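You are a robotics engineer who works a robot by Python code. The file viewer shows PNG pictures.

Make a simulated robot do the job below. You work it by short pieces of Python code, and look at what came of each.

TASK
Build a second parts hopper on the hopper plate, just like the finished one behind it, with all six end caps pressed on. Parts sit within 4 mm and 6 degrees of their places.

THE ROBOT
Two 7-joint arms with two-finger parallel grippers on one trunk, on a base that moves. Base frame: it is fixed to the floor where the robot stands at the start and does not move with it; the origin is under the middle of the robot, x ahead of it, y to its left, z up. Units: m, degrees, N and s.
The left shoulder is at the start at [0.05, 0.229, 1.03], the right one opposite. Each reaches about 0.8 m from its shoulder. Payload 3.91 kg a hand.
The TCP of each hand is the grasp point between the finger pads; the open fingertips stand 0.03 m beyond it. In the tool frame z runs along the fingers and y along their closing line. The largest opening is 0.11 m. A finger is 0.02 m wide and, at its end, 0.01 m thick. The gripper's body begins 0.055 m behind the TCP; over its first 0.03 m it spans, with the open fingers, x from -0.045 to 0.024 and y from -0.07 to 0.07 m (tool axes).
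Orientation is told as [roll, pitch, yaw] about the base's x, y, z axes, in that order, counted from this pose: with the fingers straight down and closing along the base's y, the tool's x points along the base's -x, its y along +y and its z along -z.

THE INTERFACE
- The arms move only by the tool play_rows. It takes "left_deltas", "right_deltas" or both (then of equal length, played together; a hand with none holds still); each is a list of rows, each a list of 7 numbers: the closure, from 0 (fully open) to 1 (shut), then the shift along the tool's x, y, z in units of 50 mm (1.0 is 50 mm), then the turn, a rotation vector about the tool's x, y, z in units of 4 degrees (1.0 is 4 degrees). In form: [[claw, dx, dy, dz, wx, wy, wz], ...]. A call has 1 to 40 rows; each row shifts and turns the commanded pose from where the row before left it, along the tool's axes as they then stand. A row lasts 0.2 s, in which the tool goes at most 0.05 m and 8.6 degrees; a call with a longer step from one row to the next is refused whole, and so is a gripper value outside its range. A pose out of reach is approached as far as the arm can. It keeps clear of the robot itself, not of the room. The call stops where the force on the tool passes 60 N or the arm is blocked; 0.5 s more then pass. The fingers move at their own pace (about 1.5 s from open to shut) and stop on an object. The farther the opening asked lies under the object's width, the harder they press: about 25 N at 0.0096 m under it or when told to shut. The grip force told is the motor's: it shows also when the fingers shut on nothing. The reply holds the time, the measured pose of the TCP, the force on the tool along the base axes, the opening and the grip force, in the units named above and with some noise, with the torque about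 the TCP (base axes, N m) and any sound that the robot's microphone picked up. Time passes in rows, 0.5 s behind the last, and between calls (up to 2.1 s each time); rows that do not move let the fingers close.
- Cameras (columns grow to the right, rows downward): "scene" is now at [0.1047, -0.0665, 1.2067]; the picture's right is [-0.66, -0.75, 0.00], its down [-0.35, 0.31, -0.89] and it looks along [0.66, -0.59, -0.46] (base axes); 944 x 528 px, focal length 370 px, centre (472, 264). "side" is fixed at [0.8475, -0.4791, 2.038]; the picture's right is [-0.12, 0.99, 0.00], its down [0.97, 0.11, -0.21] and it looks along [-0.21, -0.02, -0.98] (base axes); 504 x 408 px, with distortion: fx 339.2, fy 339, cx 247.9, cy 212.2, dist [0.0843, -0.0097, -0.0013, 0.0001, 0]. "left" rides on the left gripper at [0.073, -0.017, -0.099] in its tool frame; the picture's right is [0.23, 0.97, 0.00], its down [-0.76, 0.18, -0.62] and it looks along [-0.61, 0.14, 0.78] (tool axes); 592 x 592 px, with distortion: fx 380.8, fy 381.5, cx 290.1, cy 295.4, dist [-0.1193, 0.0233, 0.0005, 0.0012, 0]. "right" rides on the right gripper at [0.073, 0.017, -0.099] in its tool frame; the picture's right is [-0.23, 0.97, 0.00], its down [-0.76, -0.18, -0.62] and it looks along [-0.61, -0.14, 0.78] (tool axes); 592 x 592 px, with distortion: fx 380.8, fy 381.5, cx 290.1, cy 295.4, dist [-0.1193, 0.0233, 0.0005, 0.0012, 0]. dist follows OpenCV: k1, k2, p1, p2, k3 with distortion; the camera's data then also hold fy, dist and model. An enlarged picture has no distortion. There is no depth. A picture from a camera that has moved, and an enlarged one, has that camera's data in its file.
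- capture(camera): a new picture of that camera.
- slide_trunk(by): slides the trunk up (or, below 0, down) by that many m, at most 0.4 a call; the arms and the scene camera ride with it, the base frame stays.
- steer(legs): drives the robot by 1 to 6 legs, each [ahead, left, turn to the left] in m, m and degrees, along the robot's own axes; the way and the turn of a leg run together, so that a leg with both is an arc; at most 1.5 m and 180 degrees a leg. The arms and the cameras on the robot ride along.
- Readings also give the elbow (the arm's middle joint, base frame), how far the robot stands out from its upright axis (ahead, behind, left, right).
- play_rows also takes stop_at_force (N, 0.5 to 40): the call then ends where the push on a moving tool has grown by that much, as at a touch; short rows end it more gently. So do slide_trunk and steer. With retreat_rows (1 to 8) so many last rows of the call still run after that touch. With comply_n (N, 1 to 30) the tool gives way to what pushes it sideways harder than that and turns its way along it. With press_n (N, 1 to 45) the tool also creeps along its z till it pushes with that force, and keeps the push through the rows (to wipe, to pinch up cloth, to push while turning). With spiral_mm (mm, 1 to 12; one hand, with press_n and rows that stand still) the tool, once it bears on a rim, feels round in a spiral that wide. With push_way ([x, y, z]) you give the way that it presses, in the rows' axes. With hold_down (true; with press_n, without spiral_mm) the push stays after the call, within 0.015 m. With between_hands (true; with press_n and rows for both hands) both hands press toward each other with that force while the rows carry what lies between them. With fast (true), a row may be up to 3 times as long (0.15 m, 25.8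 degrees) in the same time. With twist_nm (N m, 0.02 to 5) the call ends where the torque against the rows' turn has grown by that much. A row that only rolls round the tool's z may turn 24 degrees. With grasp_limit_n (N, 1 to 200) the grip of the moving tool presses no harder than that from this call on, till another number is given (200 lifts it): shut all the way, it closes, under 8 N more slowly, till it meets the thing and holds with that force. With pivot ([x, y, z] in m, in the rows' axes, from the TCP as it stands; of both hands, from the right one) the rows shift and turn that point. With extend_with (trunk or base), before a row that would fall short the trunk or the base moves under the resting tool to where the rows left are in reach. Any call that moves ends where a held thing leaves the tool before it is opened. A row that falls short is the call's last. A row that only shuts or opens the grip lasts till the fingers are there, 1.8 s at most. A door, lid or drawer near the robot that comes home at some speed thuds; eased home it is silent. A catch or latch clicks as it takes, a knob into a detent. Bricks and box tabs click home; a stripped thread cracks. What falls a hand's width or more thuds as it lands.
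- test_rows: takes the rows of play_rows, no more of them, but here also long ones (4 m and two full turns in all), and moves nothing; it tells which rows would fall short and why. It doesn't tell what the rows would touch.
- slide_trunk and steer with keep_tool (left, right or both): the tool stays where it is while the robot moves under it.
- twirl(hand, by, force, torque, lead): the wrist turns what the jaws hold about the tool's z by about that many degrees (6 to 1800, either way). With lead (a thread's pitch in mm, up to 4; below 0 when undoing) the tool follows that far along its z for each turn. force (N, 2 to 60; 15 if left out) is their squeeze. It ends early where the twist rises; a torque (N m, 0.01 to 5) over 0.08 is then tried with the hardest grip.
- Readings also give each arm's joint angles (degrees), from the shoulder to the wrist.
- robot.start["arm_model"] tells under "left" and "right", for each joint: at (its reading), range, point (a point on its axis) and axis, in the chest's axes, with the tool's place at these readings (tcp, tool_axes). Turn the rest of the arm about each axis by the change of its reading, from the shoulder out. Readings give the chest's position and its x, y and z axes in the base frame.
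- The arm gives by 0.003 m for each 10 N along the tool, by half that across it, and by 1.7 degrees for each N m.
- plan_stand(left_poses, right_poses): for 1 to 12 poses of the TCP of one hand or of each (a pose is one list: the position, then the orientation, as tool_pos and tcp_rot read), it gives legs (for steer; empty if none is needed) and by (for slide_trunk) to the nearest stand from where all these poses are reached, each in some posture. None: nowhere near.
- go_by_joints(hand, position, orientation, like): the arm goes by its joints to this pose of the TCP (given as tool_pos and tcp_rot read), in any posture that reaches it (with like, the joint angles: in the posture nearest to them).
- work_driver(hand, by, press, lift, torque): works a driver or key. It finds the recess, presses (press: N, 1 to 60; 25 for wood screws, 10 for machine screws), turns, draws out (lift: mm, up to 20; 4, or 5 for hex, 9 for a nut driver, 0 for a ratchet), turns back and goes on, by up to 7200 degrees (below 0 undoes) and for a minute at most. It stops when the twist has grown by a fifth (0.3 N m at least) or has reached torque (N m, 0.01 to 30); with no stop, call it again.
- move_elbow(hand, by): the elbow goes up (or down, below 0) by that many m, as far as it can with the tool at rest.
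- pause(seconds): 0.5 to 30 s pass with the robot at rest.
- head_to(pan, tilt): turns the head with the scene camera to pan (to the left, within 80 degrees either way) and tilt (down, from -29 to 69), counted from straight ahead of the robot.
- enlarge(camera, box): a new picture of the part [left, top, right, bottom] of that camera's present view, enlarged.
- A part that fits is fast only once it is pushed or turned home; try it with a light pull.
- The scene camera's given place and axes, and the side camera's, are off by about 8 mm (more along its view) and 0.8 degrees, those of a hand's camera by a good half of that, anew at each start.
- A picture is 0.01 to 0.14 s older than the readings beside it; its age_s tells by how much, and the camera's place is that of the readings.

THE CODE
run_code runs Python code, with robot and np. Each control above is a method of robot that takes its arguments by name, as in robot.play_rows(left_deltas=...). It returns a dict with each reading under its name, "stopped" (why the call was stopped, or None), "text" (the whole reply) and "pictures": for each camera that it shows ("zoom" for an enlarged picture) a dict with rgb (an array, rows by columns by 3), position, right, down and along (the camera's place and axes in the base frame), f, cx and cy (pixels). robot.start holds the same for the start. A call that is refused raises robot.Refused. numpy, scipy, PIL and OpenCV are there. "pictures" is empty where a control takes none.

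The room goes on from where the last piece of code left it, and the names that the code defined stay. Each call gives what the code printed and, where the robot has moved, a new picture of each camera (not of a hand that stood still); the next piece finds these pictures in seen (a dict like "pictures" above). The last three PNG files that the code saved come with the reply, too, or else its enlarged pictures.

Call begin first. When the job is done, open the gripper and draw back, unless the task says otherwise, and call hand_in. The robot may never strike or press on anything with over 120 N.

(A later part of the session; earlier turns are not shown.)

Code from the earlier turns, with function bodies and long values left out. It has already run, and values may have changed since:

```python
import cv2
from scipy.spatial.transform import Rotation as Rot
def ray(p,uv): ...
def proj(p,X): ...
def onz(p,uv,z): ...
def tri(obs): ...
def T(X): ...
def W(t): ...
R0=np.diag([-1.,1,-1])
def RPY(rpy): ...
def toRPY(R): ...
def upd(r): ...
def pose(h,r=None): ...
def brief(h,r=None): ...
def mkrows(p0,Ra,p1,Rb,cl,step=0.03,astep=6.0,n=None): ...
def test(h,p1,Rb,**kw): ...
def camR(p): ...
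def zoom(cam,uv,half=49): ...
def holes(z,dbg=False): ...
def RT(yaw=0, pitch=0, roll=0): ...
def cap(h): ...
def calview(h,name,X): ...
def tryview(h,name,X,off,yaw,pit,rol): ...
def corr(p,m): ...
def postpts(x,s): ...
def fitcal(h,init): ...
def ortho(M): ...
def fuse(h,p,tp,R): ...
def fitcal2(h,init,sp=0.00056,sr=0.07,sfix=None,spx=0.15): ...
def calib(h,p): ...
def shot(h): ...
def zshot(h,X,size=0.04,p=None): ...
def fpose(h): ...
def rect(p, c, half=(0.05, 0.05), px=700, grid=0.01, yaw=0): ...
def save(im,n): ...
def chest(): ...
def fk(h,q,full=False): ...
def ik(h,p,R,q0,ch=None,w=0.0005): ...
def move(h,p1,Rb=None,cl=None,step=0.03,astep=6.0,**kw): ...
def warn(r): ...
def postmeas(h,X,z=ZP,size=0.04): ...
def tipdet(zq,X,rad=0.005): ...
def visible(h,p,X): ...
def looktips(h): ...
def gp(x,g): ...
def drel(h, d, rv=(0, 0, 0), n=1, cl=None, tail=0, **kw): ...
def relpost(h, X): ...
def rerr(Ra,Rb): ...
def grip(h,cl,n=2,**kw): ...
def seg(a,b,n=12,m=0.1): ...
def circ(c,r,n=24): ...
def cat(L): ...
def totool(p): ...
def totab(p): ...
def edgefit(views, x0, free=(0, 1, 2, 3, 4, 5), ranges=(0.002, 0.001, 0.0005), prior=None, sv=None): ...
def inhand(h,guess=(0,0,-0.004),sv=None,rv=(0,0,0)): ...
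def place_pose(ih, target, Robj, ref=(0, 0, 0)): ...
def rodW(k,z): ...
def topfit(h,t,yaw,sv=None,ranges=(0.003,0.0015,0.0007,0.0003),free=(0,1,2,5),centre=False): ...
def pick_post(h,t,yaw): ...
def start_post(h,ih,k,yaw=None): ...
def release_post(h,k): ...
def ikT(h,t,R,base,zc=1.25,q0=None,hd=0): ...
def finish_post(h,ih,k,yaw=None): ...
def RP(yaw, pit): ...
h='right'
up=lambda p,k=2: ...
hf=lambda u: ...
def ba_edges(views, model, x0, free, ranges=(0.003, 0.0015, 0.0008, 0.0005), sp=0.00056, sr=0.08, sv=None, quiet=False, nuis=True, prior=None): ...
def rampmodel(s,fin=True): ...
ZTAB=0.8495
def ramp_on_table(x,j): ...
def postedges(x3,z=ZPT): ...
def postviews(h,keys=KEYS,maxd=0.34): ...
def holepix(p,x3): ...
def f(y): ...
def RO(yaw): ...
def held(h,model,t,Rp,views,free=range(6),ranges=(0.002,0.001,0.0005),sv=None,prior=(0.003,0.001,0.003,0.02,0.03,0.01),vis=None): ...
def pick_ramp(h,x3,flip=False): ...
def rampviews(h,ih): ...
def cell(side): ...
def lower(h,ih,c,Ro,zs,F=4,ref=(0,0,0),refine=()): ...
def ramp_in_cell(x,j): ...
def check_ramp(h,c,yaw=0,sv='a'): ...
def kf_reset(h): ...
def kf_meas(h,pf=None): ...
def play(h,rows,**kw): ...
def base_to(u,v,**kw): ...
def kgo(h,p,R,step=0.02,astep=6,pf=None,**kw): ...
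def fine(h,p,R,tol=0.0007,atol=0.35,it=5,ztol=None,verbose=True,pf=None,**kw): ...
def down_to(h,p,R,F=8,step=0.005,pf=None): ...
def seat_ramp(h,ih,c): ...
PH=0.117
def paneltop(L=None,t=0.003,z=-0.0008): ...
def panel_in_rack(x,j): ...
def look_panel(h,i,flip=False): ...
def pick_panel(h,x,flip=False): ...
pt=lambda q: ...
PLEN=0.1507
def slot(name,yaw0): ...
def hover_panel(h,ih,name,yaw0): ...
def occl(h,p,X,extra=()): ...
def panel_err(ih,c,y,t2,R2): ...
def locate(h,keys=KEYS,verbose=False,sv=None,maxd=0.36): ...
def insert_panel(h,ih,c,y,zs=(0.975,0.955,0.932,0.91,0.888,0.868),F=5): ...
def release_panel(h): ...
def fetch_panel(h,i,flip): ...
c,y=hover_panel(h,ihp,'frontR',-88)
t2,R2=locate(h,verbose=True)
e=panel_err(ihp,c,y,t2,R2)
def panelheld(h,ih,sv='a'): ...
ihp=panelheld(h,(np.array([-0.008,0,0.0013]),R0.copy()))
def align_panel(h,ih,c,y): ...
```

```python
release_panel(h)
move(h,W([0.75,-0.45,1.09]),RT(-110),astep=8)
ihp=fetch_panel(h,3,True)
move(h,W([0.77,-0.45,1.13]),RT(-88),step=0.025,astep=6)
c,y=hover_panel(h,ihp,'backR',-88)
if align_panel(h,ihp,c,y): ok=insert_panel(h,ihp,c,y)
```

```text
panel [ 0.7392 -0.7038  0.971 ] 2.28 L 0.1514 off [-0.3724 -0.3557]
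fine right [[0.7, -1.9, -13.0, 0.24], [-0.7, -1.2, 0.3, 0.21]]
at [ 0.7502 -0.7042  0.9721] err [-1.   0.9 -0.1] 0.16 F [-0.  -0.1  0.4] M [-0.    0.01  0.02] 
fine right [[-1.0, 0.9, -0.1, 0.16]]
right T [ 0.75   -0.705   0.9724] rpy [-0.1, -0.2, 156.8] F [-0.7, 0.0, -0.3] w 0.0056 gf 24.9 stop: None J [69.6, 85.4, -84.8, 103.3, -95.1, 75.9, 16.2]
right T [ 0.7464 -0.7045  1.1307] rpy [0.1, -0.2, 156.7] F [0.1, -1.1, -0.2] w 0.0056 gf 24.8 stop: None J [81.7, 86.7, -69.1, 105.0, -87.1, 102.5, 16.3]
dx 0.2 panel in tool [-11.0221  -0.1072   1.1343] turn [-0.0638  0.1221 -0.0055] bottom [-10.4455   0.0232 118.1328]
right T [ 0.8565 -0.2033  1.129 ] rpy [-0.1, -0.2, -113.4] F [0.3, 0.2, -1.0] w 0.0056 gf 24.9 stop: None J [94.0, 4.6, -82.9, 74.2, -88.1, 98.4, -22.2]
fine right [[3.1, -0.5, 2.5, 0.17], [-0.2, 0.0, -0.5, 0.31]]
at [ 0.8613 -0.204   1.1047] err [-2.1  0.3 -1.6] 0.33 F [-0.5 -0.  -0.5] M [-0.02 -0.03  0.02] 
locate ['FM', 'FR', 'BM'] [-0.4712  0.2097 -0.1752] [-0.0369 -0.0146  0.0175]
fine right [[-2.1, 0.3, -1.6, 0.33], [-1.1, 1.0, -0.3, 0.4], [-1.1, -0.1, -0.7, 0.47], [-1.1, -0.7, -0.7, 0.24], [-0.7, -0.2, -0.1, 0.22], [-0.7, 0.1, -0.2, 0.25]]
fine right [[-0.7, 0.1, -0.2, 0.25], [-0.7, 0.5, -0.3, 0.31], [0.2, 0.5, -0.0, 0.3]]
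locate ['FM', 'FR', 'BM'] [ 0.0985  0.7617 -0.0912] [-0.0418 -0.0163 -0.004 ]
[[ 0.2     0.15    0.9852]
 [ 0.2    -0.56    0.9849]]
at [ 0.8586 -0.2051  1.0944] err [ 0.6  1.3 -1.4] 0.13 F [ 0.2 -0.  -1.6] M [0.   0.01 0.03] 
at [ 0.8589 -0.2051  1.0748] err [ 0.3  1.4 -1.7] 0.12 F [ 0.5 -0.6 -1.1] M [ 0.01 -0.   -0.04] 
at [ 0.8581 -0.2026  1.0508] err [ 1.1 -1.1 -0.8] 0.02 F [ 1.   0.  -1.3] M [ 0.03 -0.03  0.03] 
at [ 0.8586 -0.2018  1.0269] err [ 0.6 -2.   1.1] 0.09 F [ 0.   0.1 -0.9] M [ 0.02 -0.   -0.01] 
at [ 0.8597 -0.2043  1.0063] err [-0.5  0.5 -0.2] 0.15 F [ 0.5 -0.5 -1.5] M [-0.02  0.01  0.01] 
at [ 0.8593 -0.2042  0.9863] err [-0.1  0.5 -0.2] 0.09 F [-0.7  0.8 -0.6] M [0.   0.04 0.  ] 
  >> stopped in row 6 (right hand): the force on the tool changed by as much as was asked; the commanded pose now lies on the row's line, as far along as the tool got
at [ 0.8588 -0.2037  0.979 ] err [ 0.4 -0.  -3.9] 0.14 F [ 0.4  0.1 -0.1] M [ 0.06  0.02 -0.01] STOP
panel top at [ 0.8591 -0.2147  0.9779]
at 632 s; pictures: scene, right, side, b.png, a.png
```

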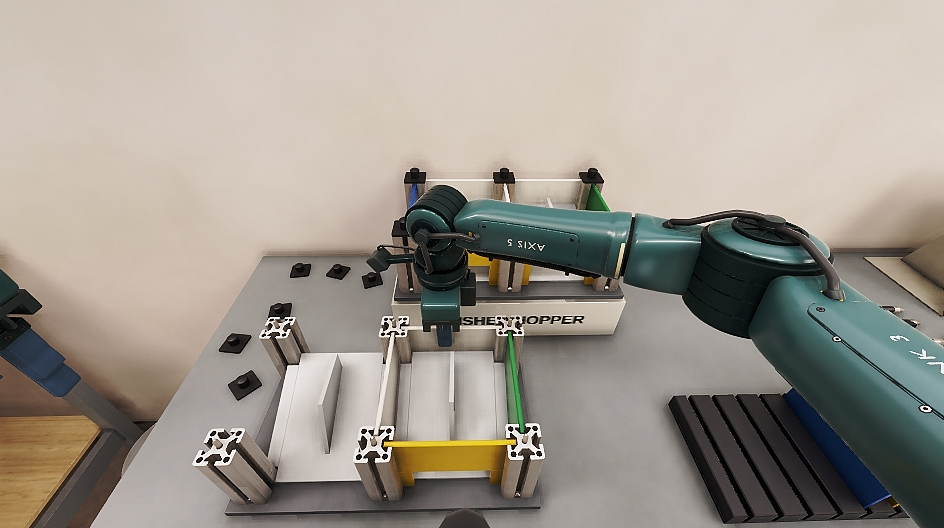

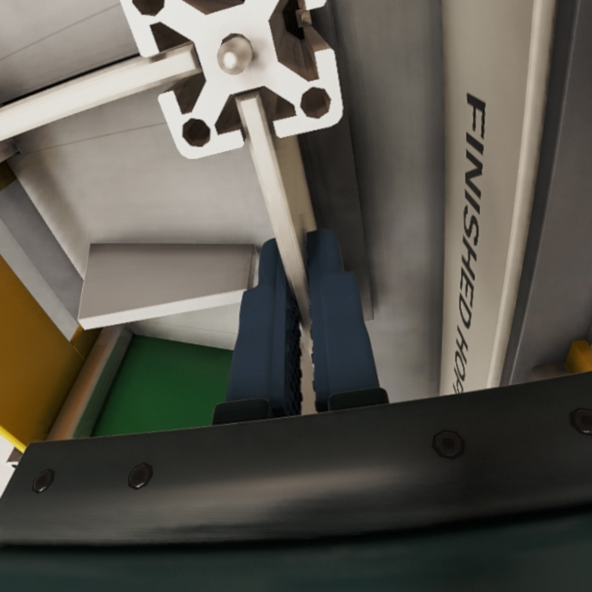

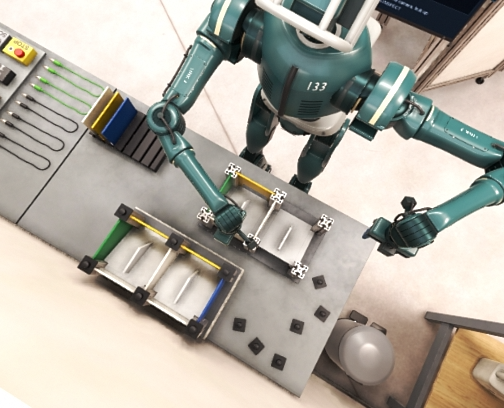

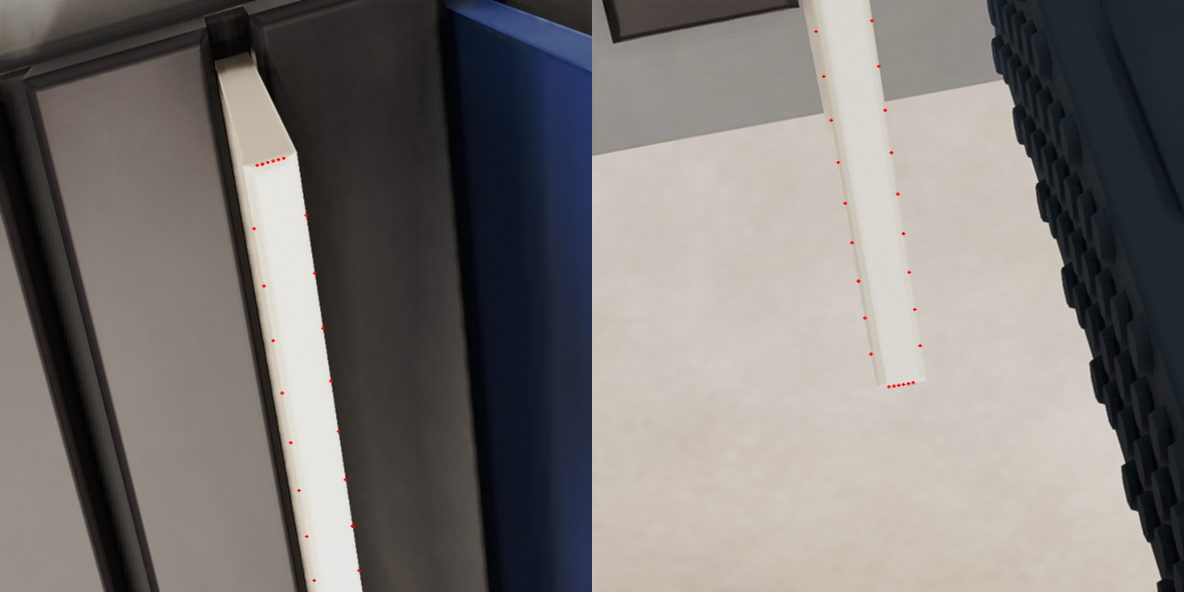

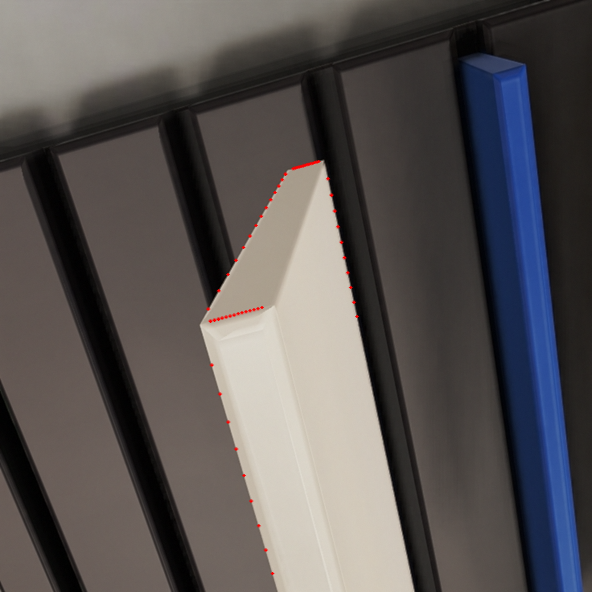

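```python
release_panel(h)
move(h,W([0.76,-0.45,1.09]),RT(-110),astep=8)
base_to(0.385,-0.12)
move(h,W([0.75,-0.60,1.08]),RT(-170),astep=8)
ihp=fetch_panel(h,4,True)
move(h,W([0.78,-0.45,1.13]),step=0.025)
c,y=hover_panel(h,ihp,'left',-178)
if align_panel(h,ihp,c,y): ok=insert_panel(h,ihp,c,y)
```

```text
base [ 0.3847 -0.1212  1.2512] [0.2929, -0.2747, -25.5]
panel [ 0.7398 -0.741   0.971 ] 2.33 L 0.1519 off [-1.2578  0.4485]
fine right [[-1.3, 0.4, -11.2, 0.31], [-0.3, -1.2, -1.9, 0.29]]
at [ 0.7482 -0.7408  0.971 ] err [1.6 0.3 1. ] 0.23 F [0.2 0.3 0.7] M [ 0.    0.02 -0.01] 
fine right [[1.6, 0.3, 1.0, 0.23], [1.6, 0.3, 1.2, 0.23], [0.9, 0.6, 1.1, 0.27]]
right T [ 0.7484 -0.7407  0.9724] rpy [-0.2, 0.0, 157.1] F [0.3, -0.4, -0.9] w 0.0057 gf 25.4 stop: None J [68.0, 86.6, -83.1, 74.2, -87.0, 75.1, -15.3]
right T [ 0.7492 -0.7407  1.1262] rpy [-0.2, 0.0, 157.1] F [1.4, 0.0, -1.3] w 0.0057 gf 25.4 stop: None J [80.7, 87.3, -67.5, 75.2, -93.7, 102.6, -15.1]
dx 0.6 panel in tool [-8.4599  0.052  -0.1293] turn [-0.1127 -0.0275  0.0438] bottom [ -8.4214   0.2821 116.8704]
right T [0.7742 0.0397 1.1266] rpy [0.0, 0.0, 156.6] F [0.1, 0.7, -0.7] w 0.0057 gf 25.0 stop: None J [94.3, -14.1, -82.2, 70.4, -88.4, 97.8, 82.9]
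fine right [[-0.4, -3.5, 2.6, 0.18], [0.5, -0.5, -0.7, 0.2]]
at [0.7766 0.035  1.1013] err [-2.3  1.7  0.5] 0.14 F [ 0.3 -0.3 -1.4] M [ 0.01 -0.02  0.  ] 
locate ['FM', 'BL'] [-0.1891  0.4194  0.1383] [-0.0013 -0.0172 -0.0043]
fine right [[-2.3, 1.7, 0.5, 0.14], [-0.6, 1.6, -0.4, 0.2], [0.2, 0.1, -0.1, 0.21]]
fine right [[0.2, 0.1, -0.1, 0.21]]
locate ['FM', 'BL'] [ 0.5846  0.0163 -0.3334] [ 0.0069 -0.0145  0.0234]
[[-0.06    0.09    0.9852]
 [-0.06   -0.3     0.9849]]
at [0.7738 0.0371 1.0926] err [ 0.5 -0.4 -0.7] 0.23 F [ 0.6 -0.9 -0.7] M [-0.01  0.    0.02] 
at [0.774  0.0378 1.0741] err [ 0.2 -1.2 -2.2] 0.24 F [ 0.1 -0.5 -1. ] M [-0.06  0.01 -0.01] 
at [0.7736 0.0371 1.0485] err [ 0.7 -0.4  0.4] 0.23 F [-0.2  0.5 -1.7] M [ 0.   -0.01 -0.03] 
at [0.7741 0.0372 1.0269] err [ 0.1 -0.5 -0.1] 0.24 F [-0.3  0.2 -0.8] M [-0.01 -0.02 -0.01] 
at [0.7738 0.0372 1.0044] err [ 0.5 -0.5  0.5] 0.19 F [ 0.9 -0.6 -0.4] M [ 0.03  0.01 -0.01] 
at [0.7739 0.0369 0.9844] err [ 0.4 -0.2  0.4] 0.2 F [ 0.6 -0.8 -0.3] M [-0.   -0.02  0.02] 
  >> stopped in row 6 (right hand): the force on the tool changed by as much as was asked; the commanded pose now lies on the row's line, as far along as the tool got
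at [0.773  0.0362 0.9785] err [ 1.3  0.5 -4.6] 0.2 F [0.6 0.1 0.5] M [ 0.04 -0.01 -0.03] STOP
panel top at [0.7646 0.0359 0.9787]
at 674 s; pictures: scene, right, left, side, b.png, a.png
```

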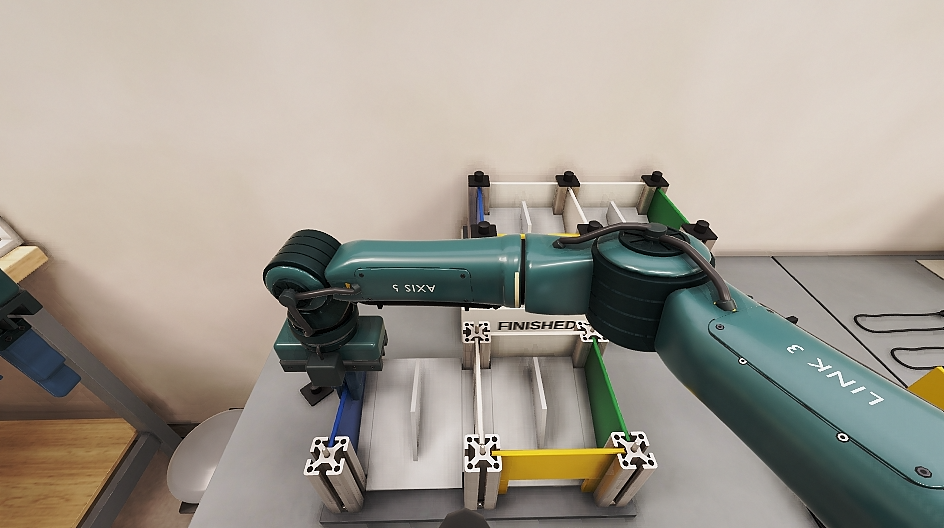

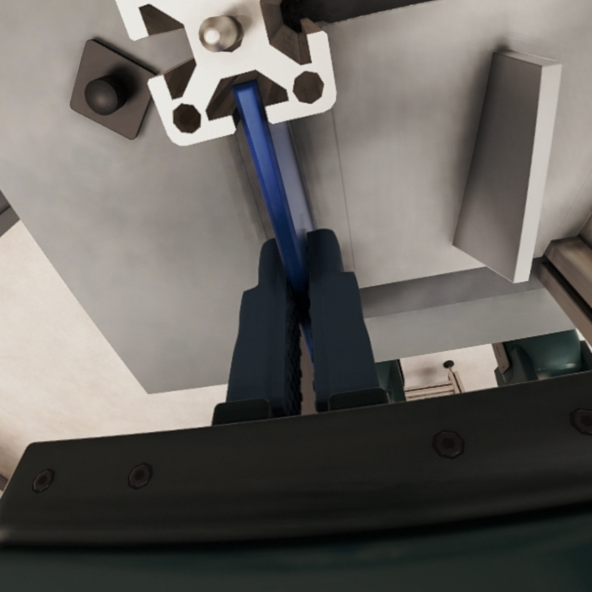

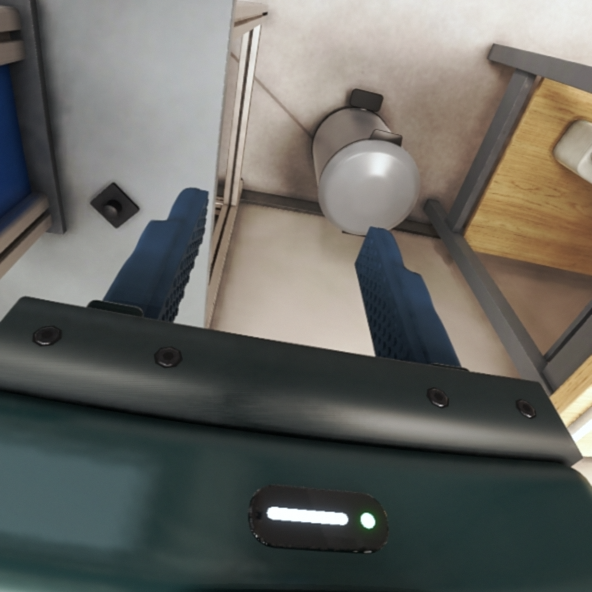

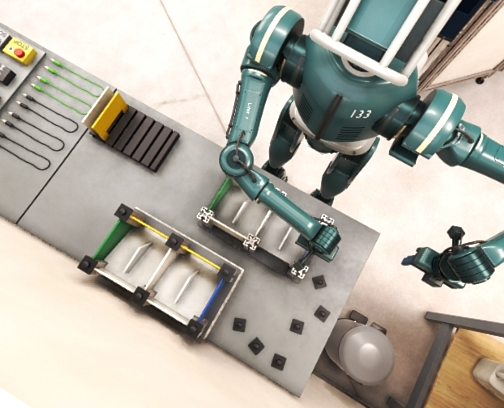

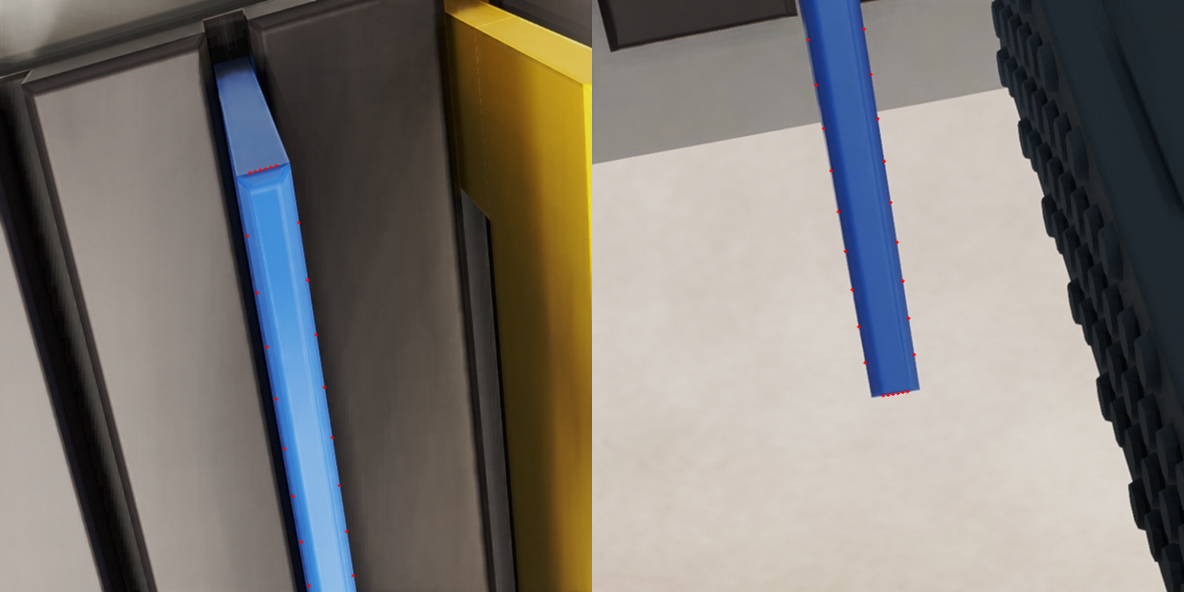

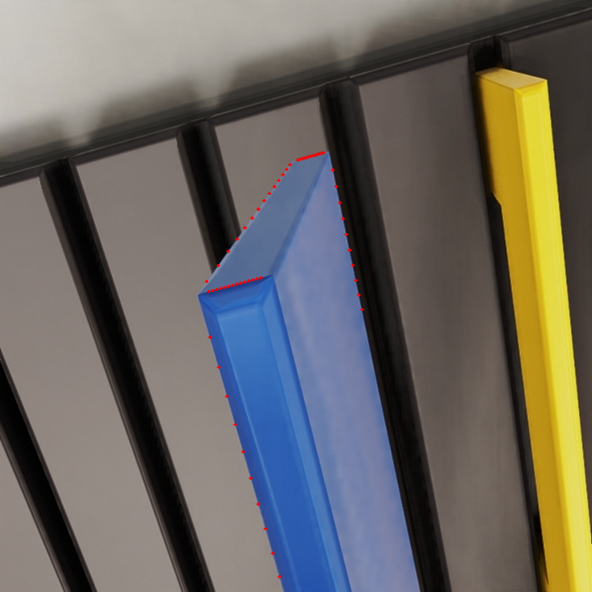

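```python
release_panel(h)
move(h,W([0.78,-0.45,1.09]),RT(-178))
ihp=fetch_panel(h,5,True)
move(h,W([0.77,-0.45,1.13]),RT(-88),step=0.025,astep=6)
move(h,W([0.75,-0.10,1.13]),RT(-88),step=0.025)
c,y=hover_panel(h,ihp,'frontL',-88)
if align_panel(h,ihp,c,y): ok=insert_panel(h,ihp,c,y)
```

```text
panel [ 0.742  -0.7793  0.971 ] 2.31 L 0.1521 off [-0.6883  0.1445]
fine right [[2.2, 1.8, -14.6, 0.65], [0.4, 0.3, 1.1, 0.51], [1.2, -1.7, -0.9, 0.32], [0.0, -0.5, -0.1, 0.19]]
at [ 0.753  -0.7777  0.9697] err [-1.  -1.1  2.3] 0.22 F [-0.4  0.  -0.4] M [ 0.01 -0.   -0.04] 
fine right [[-1.0, -1.1, 2.3, 0.22], [-1.3, -1.8, 1.6, 0.48], [0.3, -0.6, 0.7, 0.34]]
right T [ 0.7518 -0.78    0.9718] rpy [0.0, 0.0, 156.5] F [-0.7, -0.1, 0.4] w 0.0055 gf 25.2 stop: None J [67.2, 83.3, -81.5, 62.7, -85.9, 76.1, -23.2]
right T [ 0.7514 -0.7776  1.1269] rpy [-0.2, 0.1, 156.5] F [-0.7, 0.7, -0.6] w 0.0055 gf 25.0 stop: None J [82.3, 84.2, -67.6, 64.2, -97.0, 102.9, -23.0]
dx 0.6 panel in tool [-9.2728 -0.1127  0.2682] turn [-0.1429  0.0693 -0.0465] bottom [ -9.1798   0.179  117.2678]
right T [ 0.6829 -0.0422  1.1278] rpy [0.0, -0.1, -113.8] F [1.4, 0.5, -0.5] w 0.0055 gf 24.6 stop: None J [93.6, 0.8, -80.8, 105.6, -84.0, 98.1, 13.9]
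fine right [[1.5, 0.1, 3.0, 0.22], [0.1, -1.0, -0.8, 0.21]]
at [ 0.6825 -0.0429  1.101 ] err [1.1 0.6 1.2] 0.36 F [ 0.   0.1 -0.5] M [ 0.04 -0.03 -0.03] 
locate ['FL', 'BM'] [-0.512  -0.0127 -0.5322] [0.0225 0.0137 0.0931]
fine right [[1.1, 0.6, 1.2, 0.36], [1.0, -0.4, 0.4, 0.18], [0.2, -0.4, -0.4, 0.14]]
fine right [[0.2, -0.4, -0.4, 0.14]]
locate ['FL', 'BM'] [ 0.6016  0.0911 -0.2701] [ 0.0179 -0.0056  0.0792]
[[-0.3    -0.02    0.9853]
 [-0.3    -0.34    0.9855]]
at [ 0.6833 -0.041   1.0939] err [ 0.2 -1.3 -1.6] 0.23 F [-1.1 -0.4 -0.5] M [-0.   -0.01  0.02] 
at [ 0.6824 -0.0422  1.0729] err [ 1.2 -0.1 -0.6] 0.37 F [ 1.3 -0.  -0.6] M [-0.   -0.07  0.06] 
at [ 0.6845 -0.0405  1.0499] err [-1.  -1.8 -0.7] 0.47 F [ 0.8 -0.4 -1.2] M [-0.04  0.01 -0.05] 
at [ 0.6845 -0.042   1.0272] err [-1.  -0.3  0.1] 0.21 F [-0.8  0.1 -0.9] M [0.06 0.03 0.01] 
at [ 0.6843 -0.0427  1.0053] err [-0.8  0.4 -0. ] 0.22 F [-0.5 -0.7 -0.9] M [-0.01  0.02 -0.01] 
at [ 0.683  -0.0427  0.9867] err [ 0.5  0.4 -1.4] 0.37 F [-0.4 -0.1 -0.6] M [-0.02 -0.03  0.02] 
  >> stopped in row 6 (right hand): the force on the tool changed by as much as was asked; the commanded pose now lies on the row's line, as far along as the tool got
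at [ 0.6825 -0.0434  0.9782] err [ 1.   1.1 -4. ] 0.26 F [ 0.1 -0.   1. ] M [-0.08 -0.   -0.03] STOP
panel top at [ 0.6827 -0.0526  0.9779]
at 716 s; pictures: scene, right, side, b.png, a.png
```

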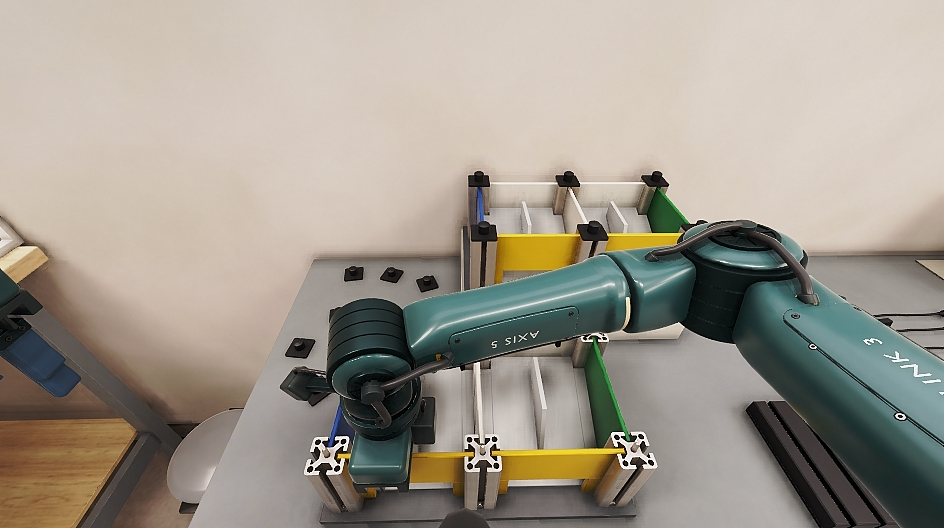

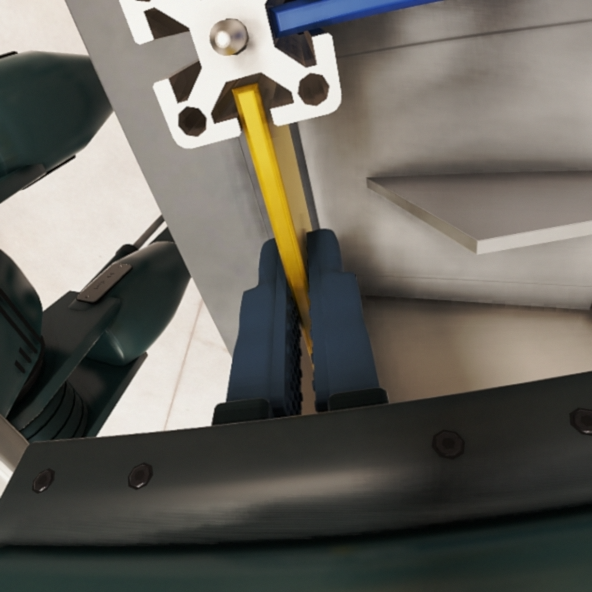

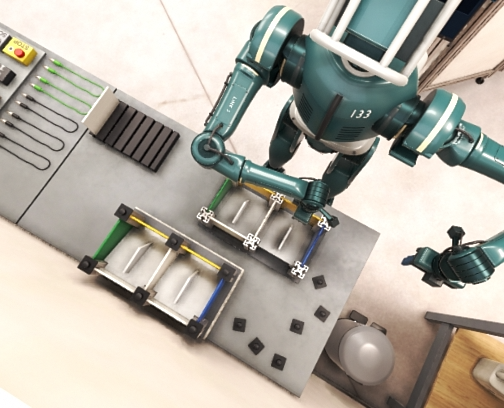

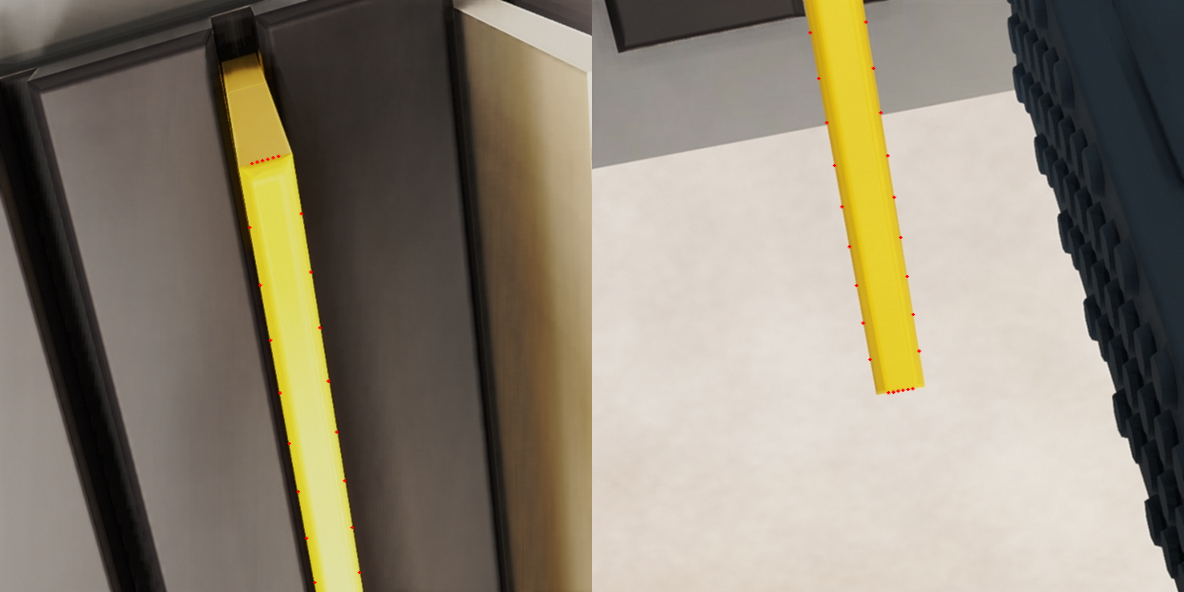

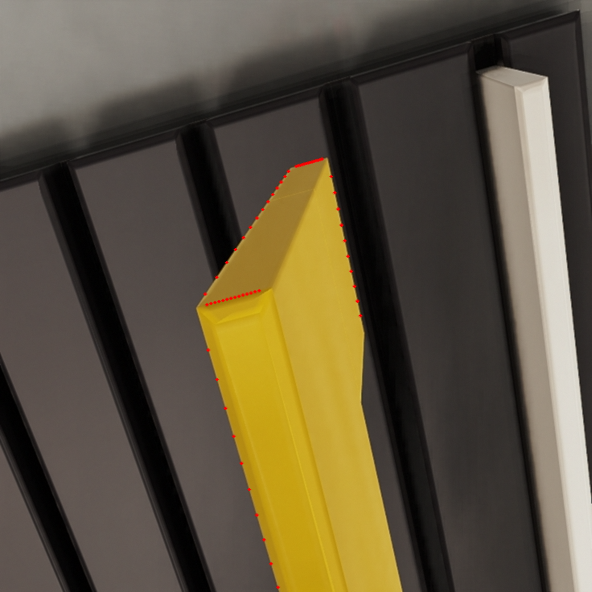

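```python
release_panel(h)
move(h,W([0.76,-0.10,1.09]),RT(-88)); move(h,W([0.78,-0.55,1.09]),RT(-170))
ihp=fetch_panel(h,6,True)
move(h,W([0.77,-0.45,1.13]),RT(-88),step=0.025,astep=6)
move(h,W([0.80,-0.10,1.13]),RT(-88),step=0.025)
c,y=hover_panel(h,ihp,'backL',-88)
if align_panel(h,ihp,c,y): ok=insert_panel(h,ihp,c,y)
```

```text
panel [ 0.7425 -0.8175  0.971 ] 2.35 L 0.1523 off [-1.7481 -0.0652]
fine right [[0.0, -2.4, -14.3, 0.37], [-0.3, 1.5, 0.1, 0.17], [0.6, -0.3, 0.5, 0.23]]
at [ 0.7501 -0.8171  0.9718] err [2.3 0.1 0.2] 0.2 F [-0.7 -0.9  0.2] M [ 0.02  0.01 -0.01] 
fine right [[2.3, 0.1, 0.2, 0.2], [0.9, 0.1, -0.1, 0.2]]
right T [ 0.7513 -0.8173  0.9727] rpy [-0.1, 0.1, 156.9] F [-0.5, -0.3, 0.3] w 0.0057 gf 24.8 stop: None J [71.7, 78.6, -86.4, 48.2, -82.9, 77.0, -33.6]
right T [ 0.7534 -0.8175  1.1291] rpy [-0.2, 0.1, 156.9] F [0.3, -0.5, -1.2] w 0.0057 gf 24.8 stop: None J [91.3, 79.4, -75.8, 49.5, -99.8, 102.0, -33.2]
dx 1.6 panel in tool [-7.9736 -0.0274  1.1268] turn [-0.1532  0.2118 -0.0205] bottom [ -7.7869   0.2853 118.1263]
right T [ 0.8561 -0.0394  1.1294] rpy [-0.2, 0.0, -113.5] F [0.4, -0.3, -0.9] w 0.0057 gf 24.6 stop: None J [95.3, -2.4, -84.7, 68.4, -86.7, 96.6, -20.7]
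fine right [[-1.7, 2.0, 0.2, 0.23], [-0.1, 1.6, 0.5, 0.18], [0.1, 0.2, 0.2, 0.19]]
at [ 0.8534 -0.0357  1.1028] err [ 0.1 -1.5  0.3] 0.18 F [-0.8 -0.9 -1.1] M [ 0.04  0.01 -0.02] 
locate ['FL', 'FM', 'BL'] [-0.1398 -0.4778  0.6711] [0.0418 0.0245 0.0632]
fine right [[0.1, -1.5, 0.3, 0.18], [-0.1, -1.4, 0.2, 0.16], [-0.3, -0.6, -0.3, 0.22]]
fine right [[-0.3, -0.5, -0.3, 0.21]]
locate ['FL', 'FM', 'BL'] [-0.9418 -0.16   -0.2739] [0.0329 0.0195 0.0507]
[[-0.18    0.48    0.9851]
 [-0.18    0.67    0.9856]]
at [ 0.8524 -0.0363  1.0924] err [ 1.  -1.   0.7] 0.15 F [-0.9  0.3 -1.1] M [ 0.02 -0.01  0.04] 
at [ 0.853  -0.0378  1.0713] err [0.4 0.5 1.8] 0.25 F [ 0.7  0.4 -0.6] M [0.   0.   0.03] 
at [ 0.8526 -0.038   1.0495] err [0.8 0.7 0.6] 0.37 F [ 0.5  0.6 -1.3] M [-0.03 -0.08  0.  ] 
at [ 0.8547 -0.038   1.0282] err [-1.3  0.7 -0.1] 0.41 F [ 0.4  0.6 -2.2] M [-0.01  0.02  0.02] 
at [ 0.8525 -0.0379  1.0054] err [1.  0.6 0.8] 0.14 F [ 1.3 -0.6 -0.3] M [-0.05 -0.1   0.08] 
at [ 0.8537 -0.0376  0.986 ] err [-0.3  0.3  0.1] 0.24 F [ 1.2  0.1 -0.8] M [-0.02 -0.03  0.04] 
  >> stopped in row 6 (right hand): the force on the tool changed by as much as was asked; the commanded pose now lies on the row's line, as far along as the tool got
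at [ 0.8541 -0.0363  0.9797] err [-0.7 -1.  -4.5] 0.31 F [-0.9 -0.1  0.1] M [0.07 0.01 0.  ] STOP
panel top at [ 0.8543 -0.0442  0.9785]
at 759 s; pictures: scene, right, side, b.png, a.png
```

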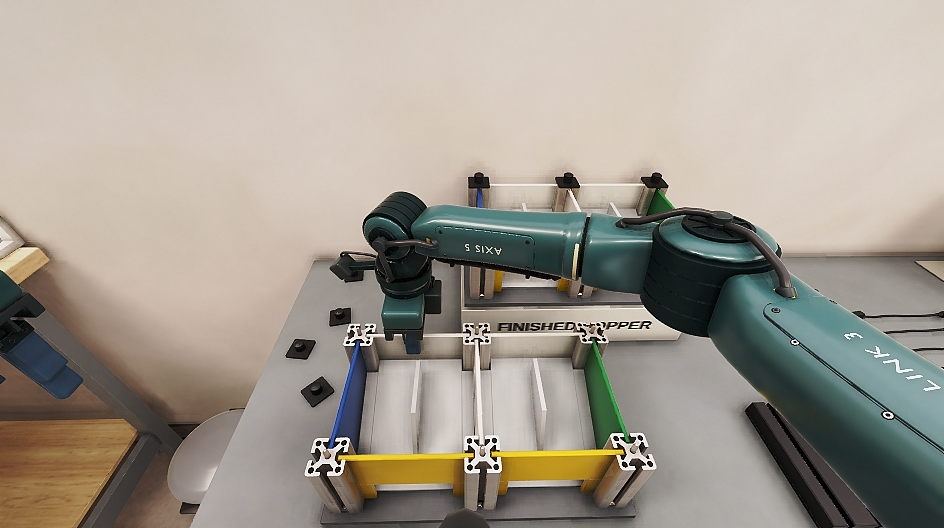

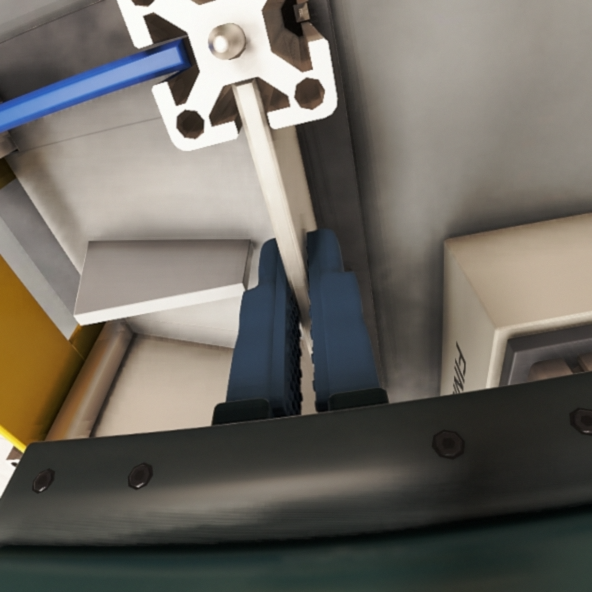

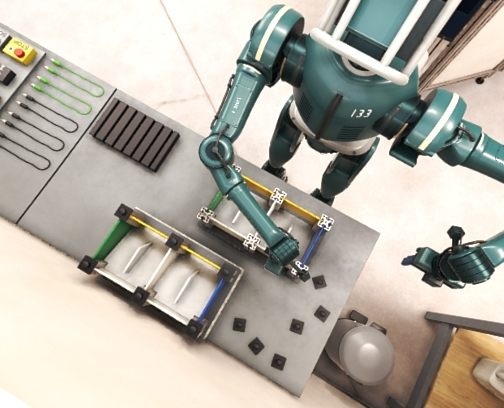

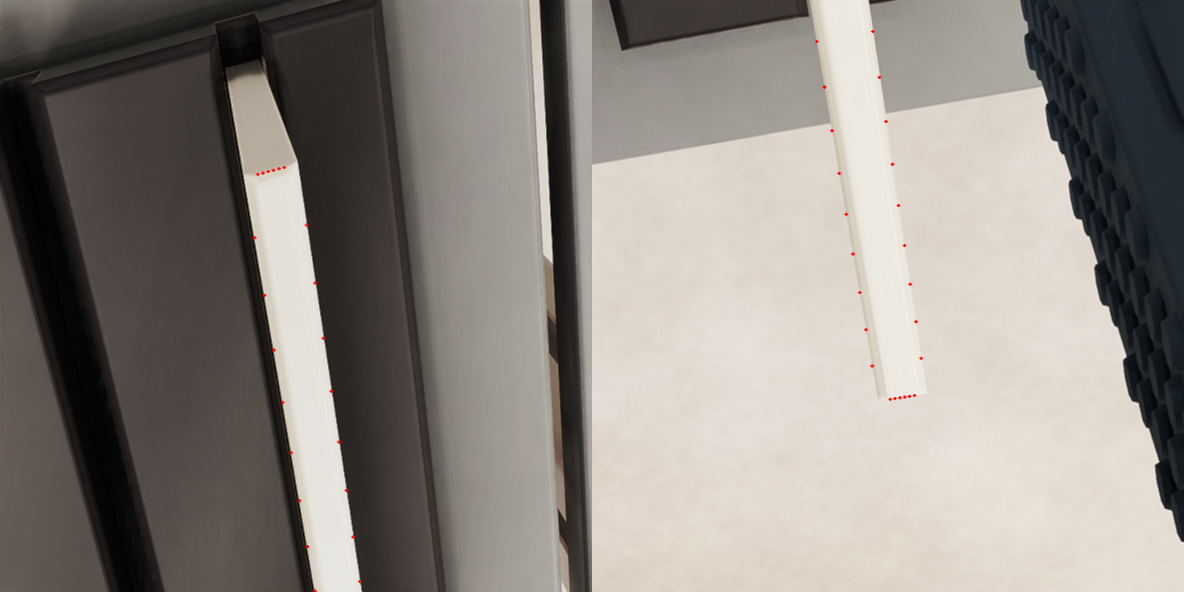

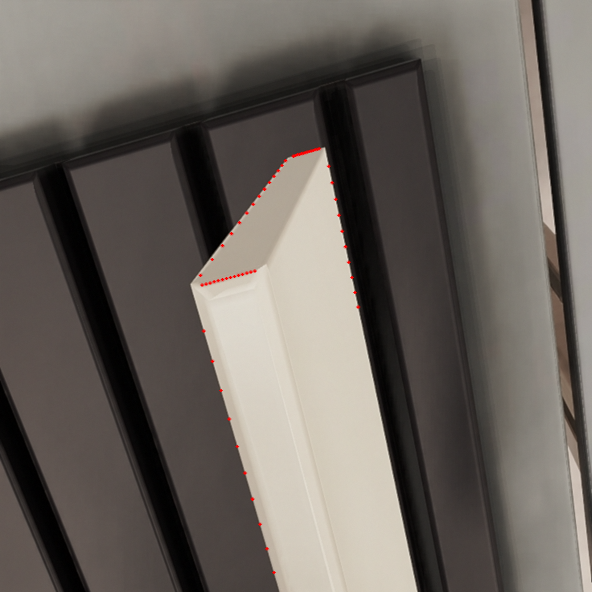

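```python
release_panel('right')
move('right',W([0.78,-0.20,1.10]),RT(-88)); move('right',W([0.76,-0.50,1.10]),RT(-45))
h='left'
move(h,W([0.83,0.17,1.03]),RT(0),cl=0.4); brief(h)
pk1=shot(h); zk1=zshot(h,W([0.835,0.133,0.86]),0.035)
move(h,W([0.81,0.16,0.98]),RP(0,30)); brief(h)
zk2=zshot(h,W([0.835,0.133,0.86]),0.035)
save(np.hstack([zk1['rgb'],zk2['rgb']]),'a'); save(rect(pk1,[1.0,0.08,0.853],(0.2,0.16),grid=0.05),'b')
```

```text
left T [0.8318 0.1717 1.0293] rpy [0.2, -0.1, -25.3] F [0.4, 0.0, -0.3] w 0.0657 gf 0.1 stop: None J [77.2, 59.6, -80.1, 104.8, -96.7, 90.6, -135.2]
left T [0.8072 0.1588 0.9817] rpy [-0.3, -30.0, -25.4] F [1.1, -0.8, 0.8] w 0.0657 gf 0.1 stop: None J [63.9, 71.9, -84.3, 128.1, -135.7, 65.2, -114.3]
at 771 s; pictures: scene, right, left, side, a.png, b.png
```

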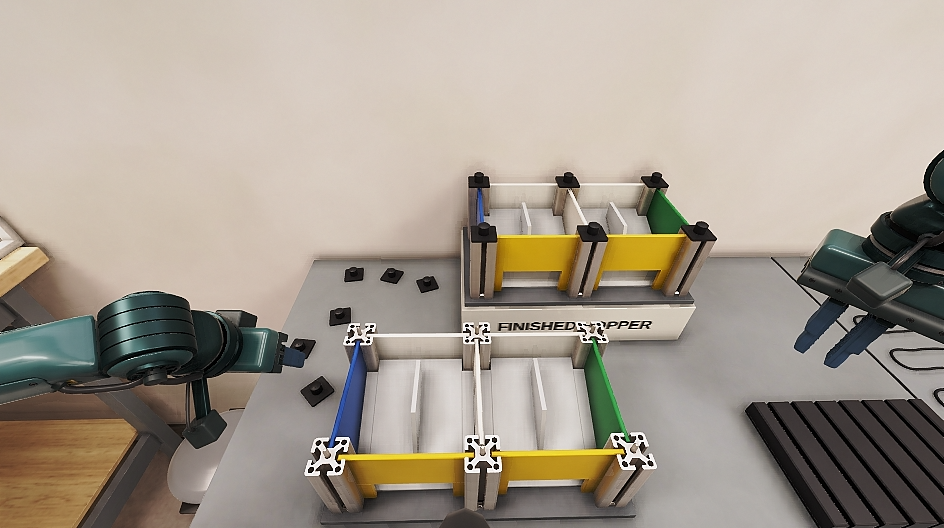

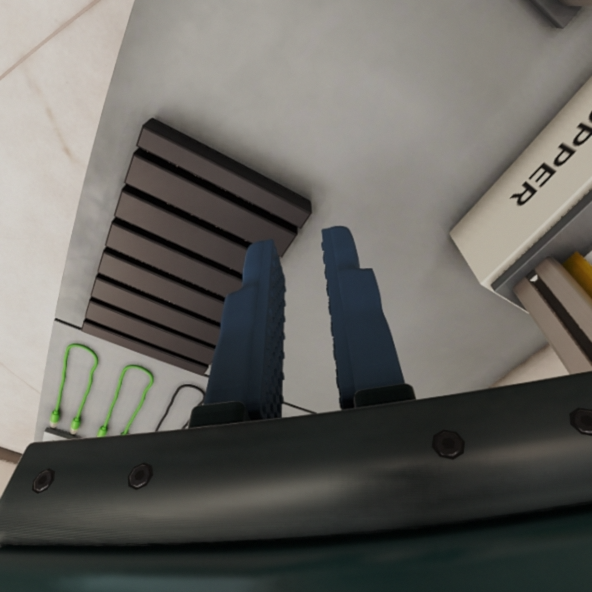

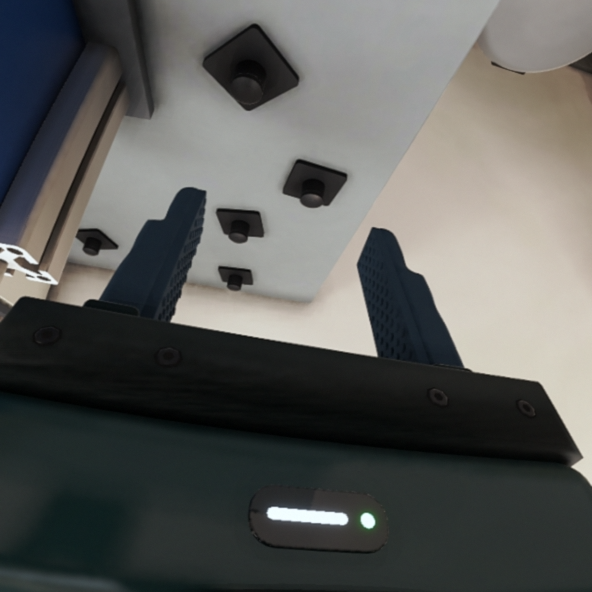

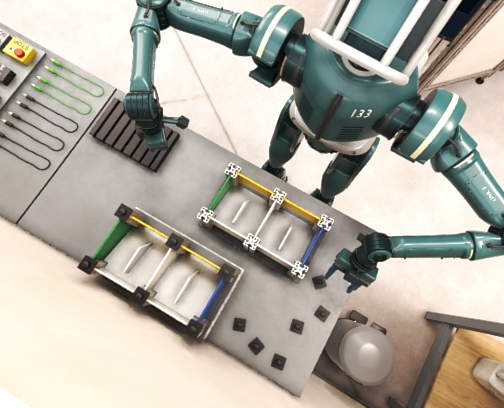

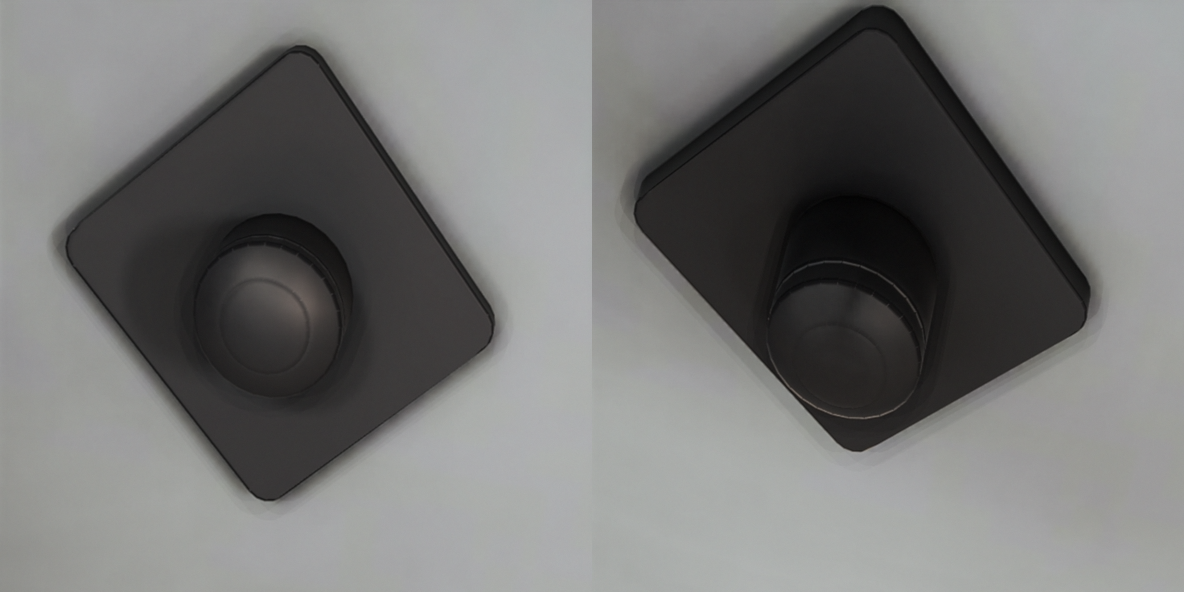

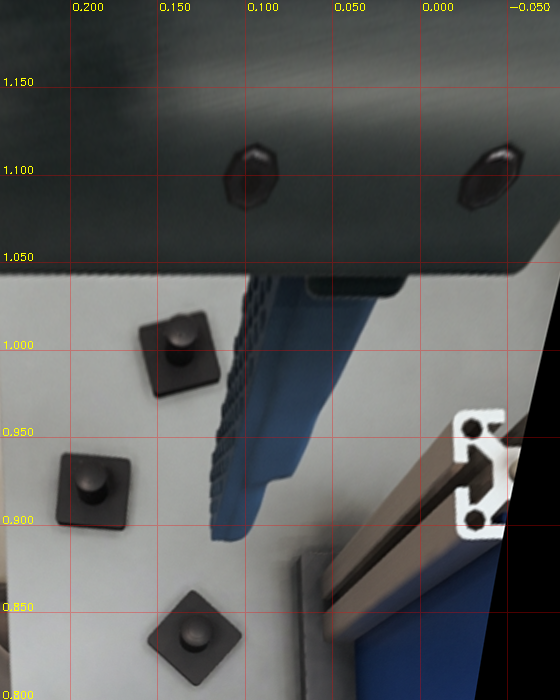

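```python
move(h,W([0.845,0.15,1.01]),RT(90),astep=8); zk3=zshot(h,W([0.835,0.133,0.86]),0.035)
def capmodel(a,t,r,hk,cam=None,n=12):
    # square's top edges; for the sides that face the camera also the bottom edge; the knob's top rim
    L=[]; C=[(a,a),(-a,a),(-a,-a),(a,-a)]
    for i in range(4):
        A,B=np.array(C[i]),np.array(C[(i+1)%4]); nrm=(A+B)/2/a
        z=0.0 if cam[i] else t
        L.append(seg((*A,z),(*B,z),n,0.12))
    P,Tn=circ((0,0,hk),r,28); L.append((P,Tn)); return cat(L)
def facing(campos,c,yaw,a=0.02):
    d=Rot.from_euler('z',-yaw).apply(np.r_[campos[:2]-c[:2],0]); return [d[1]>a,d[0]<-a,d[1]<-a,d[0]>a]
vs=[totab(p) for p in (zk1,zk2,zk3)]
def cap_on_table(x,j):
    P,Tn=capmodel(*x[3:7],cam=facing(vs[j]['position'],x[:2],x[2])); Rz=Rot.from_euler('z',x[2]).as_matrix(); return P@Rz.T+[x[0],x[1],ZTAB],Tn@Rz.T
P=[T(onz(zk1,u,0.8535)) for u in [(303,48),(495,330),(268,501),(66,245)]]; c=np.mean(P,0); print(c,np.degrees(np.arctan2(*(P[0]-c)[1::-1])))
print(T(tri([(zk1,(266,325)),(zk2,(845-592,366))])[0]))
a0=np.arctan2(*(P[0]-c)[1::-1])-np.pi/4
xc,nz=ba_edges(vs,cap_on_table,np.r_[c[:2],a0,0.02,0.004,0.0088,0.020],range(7),ranges=(0.0015,0.001,0.0005),sv='a')
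```

```text
[0.8358 0.1296 0.8535] -177.17761847603808
[0.8358 0.1292 0.8699]
x*1000 [  835.8506   128.9748 -3883.0441    20.0219     3.6497     8.7678    18.1549] 
sd [0.3807 0.37   1.1785 0.0371 0.1688 0.0173 0.1171] 
n [75, 75, 75] medres 0.27
at 773 s; pictures: scene, left, side, a.png
```

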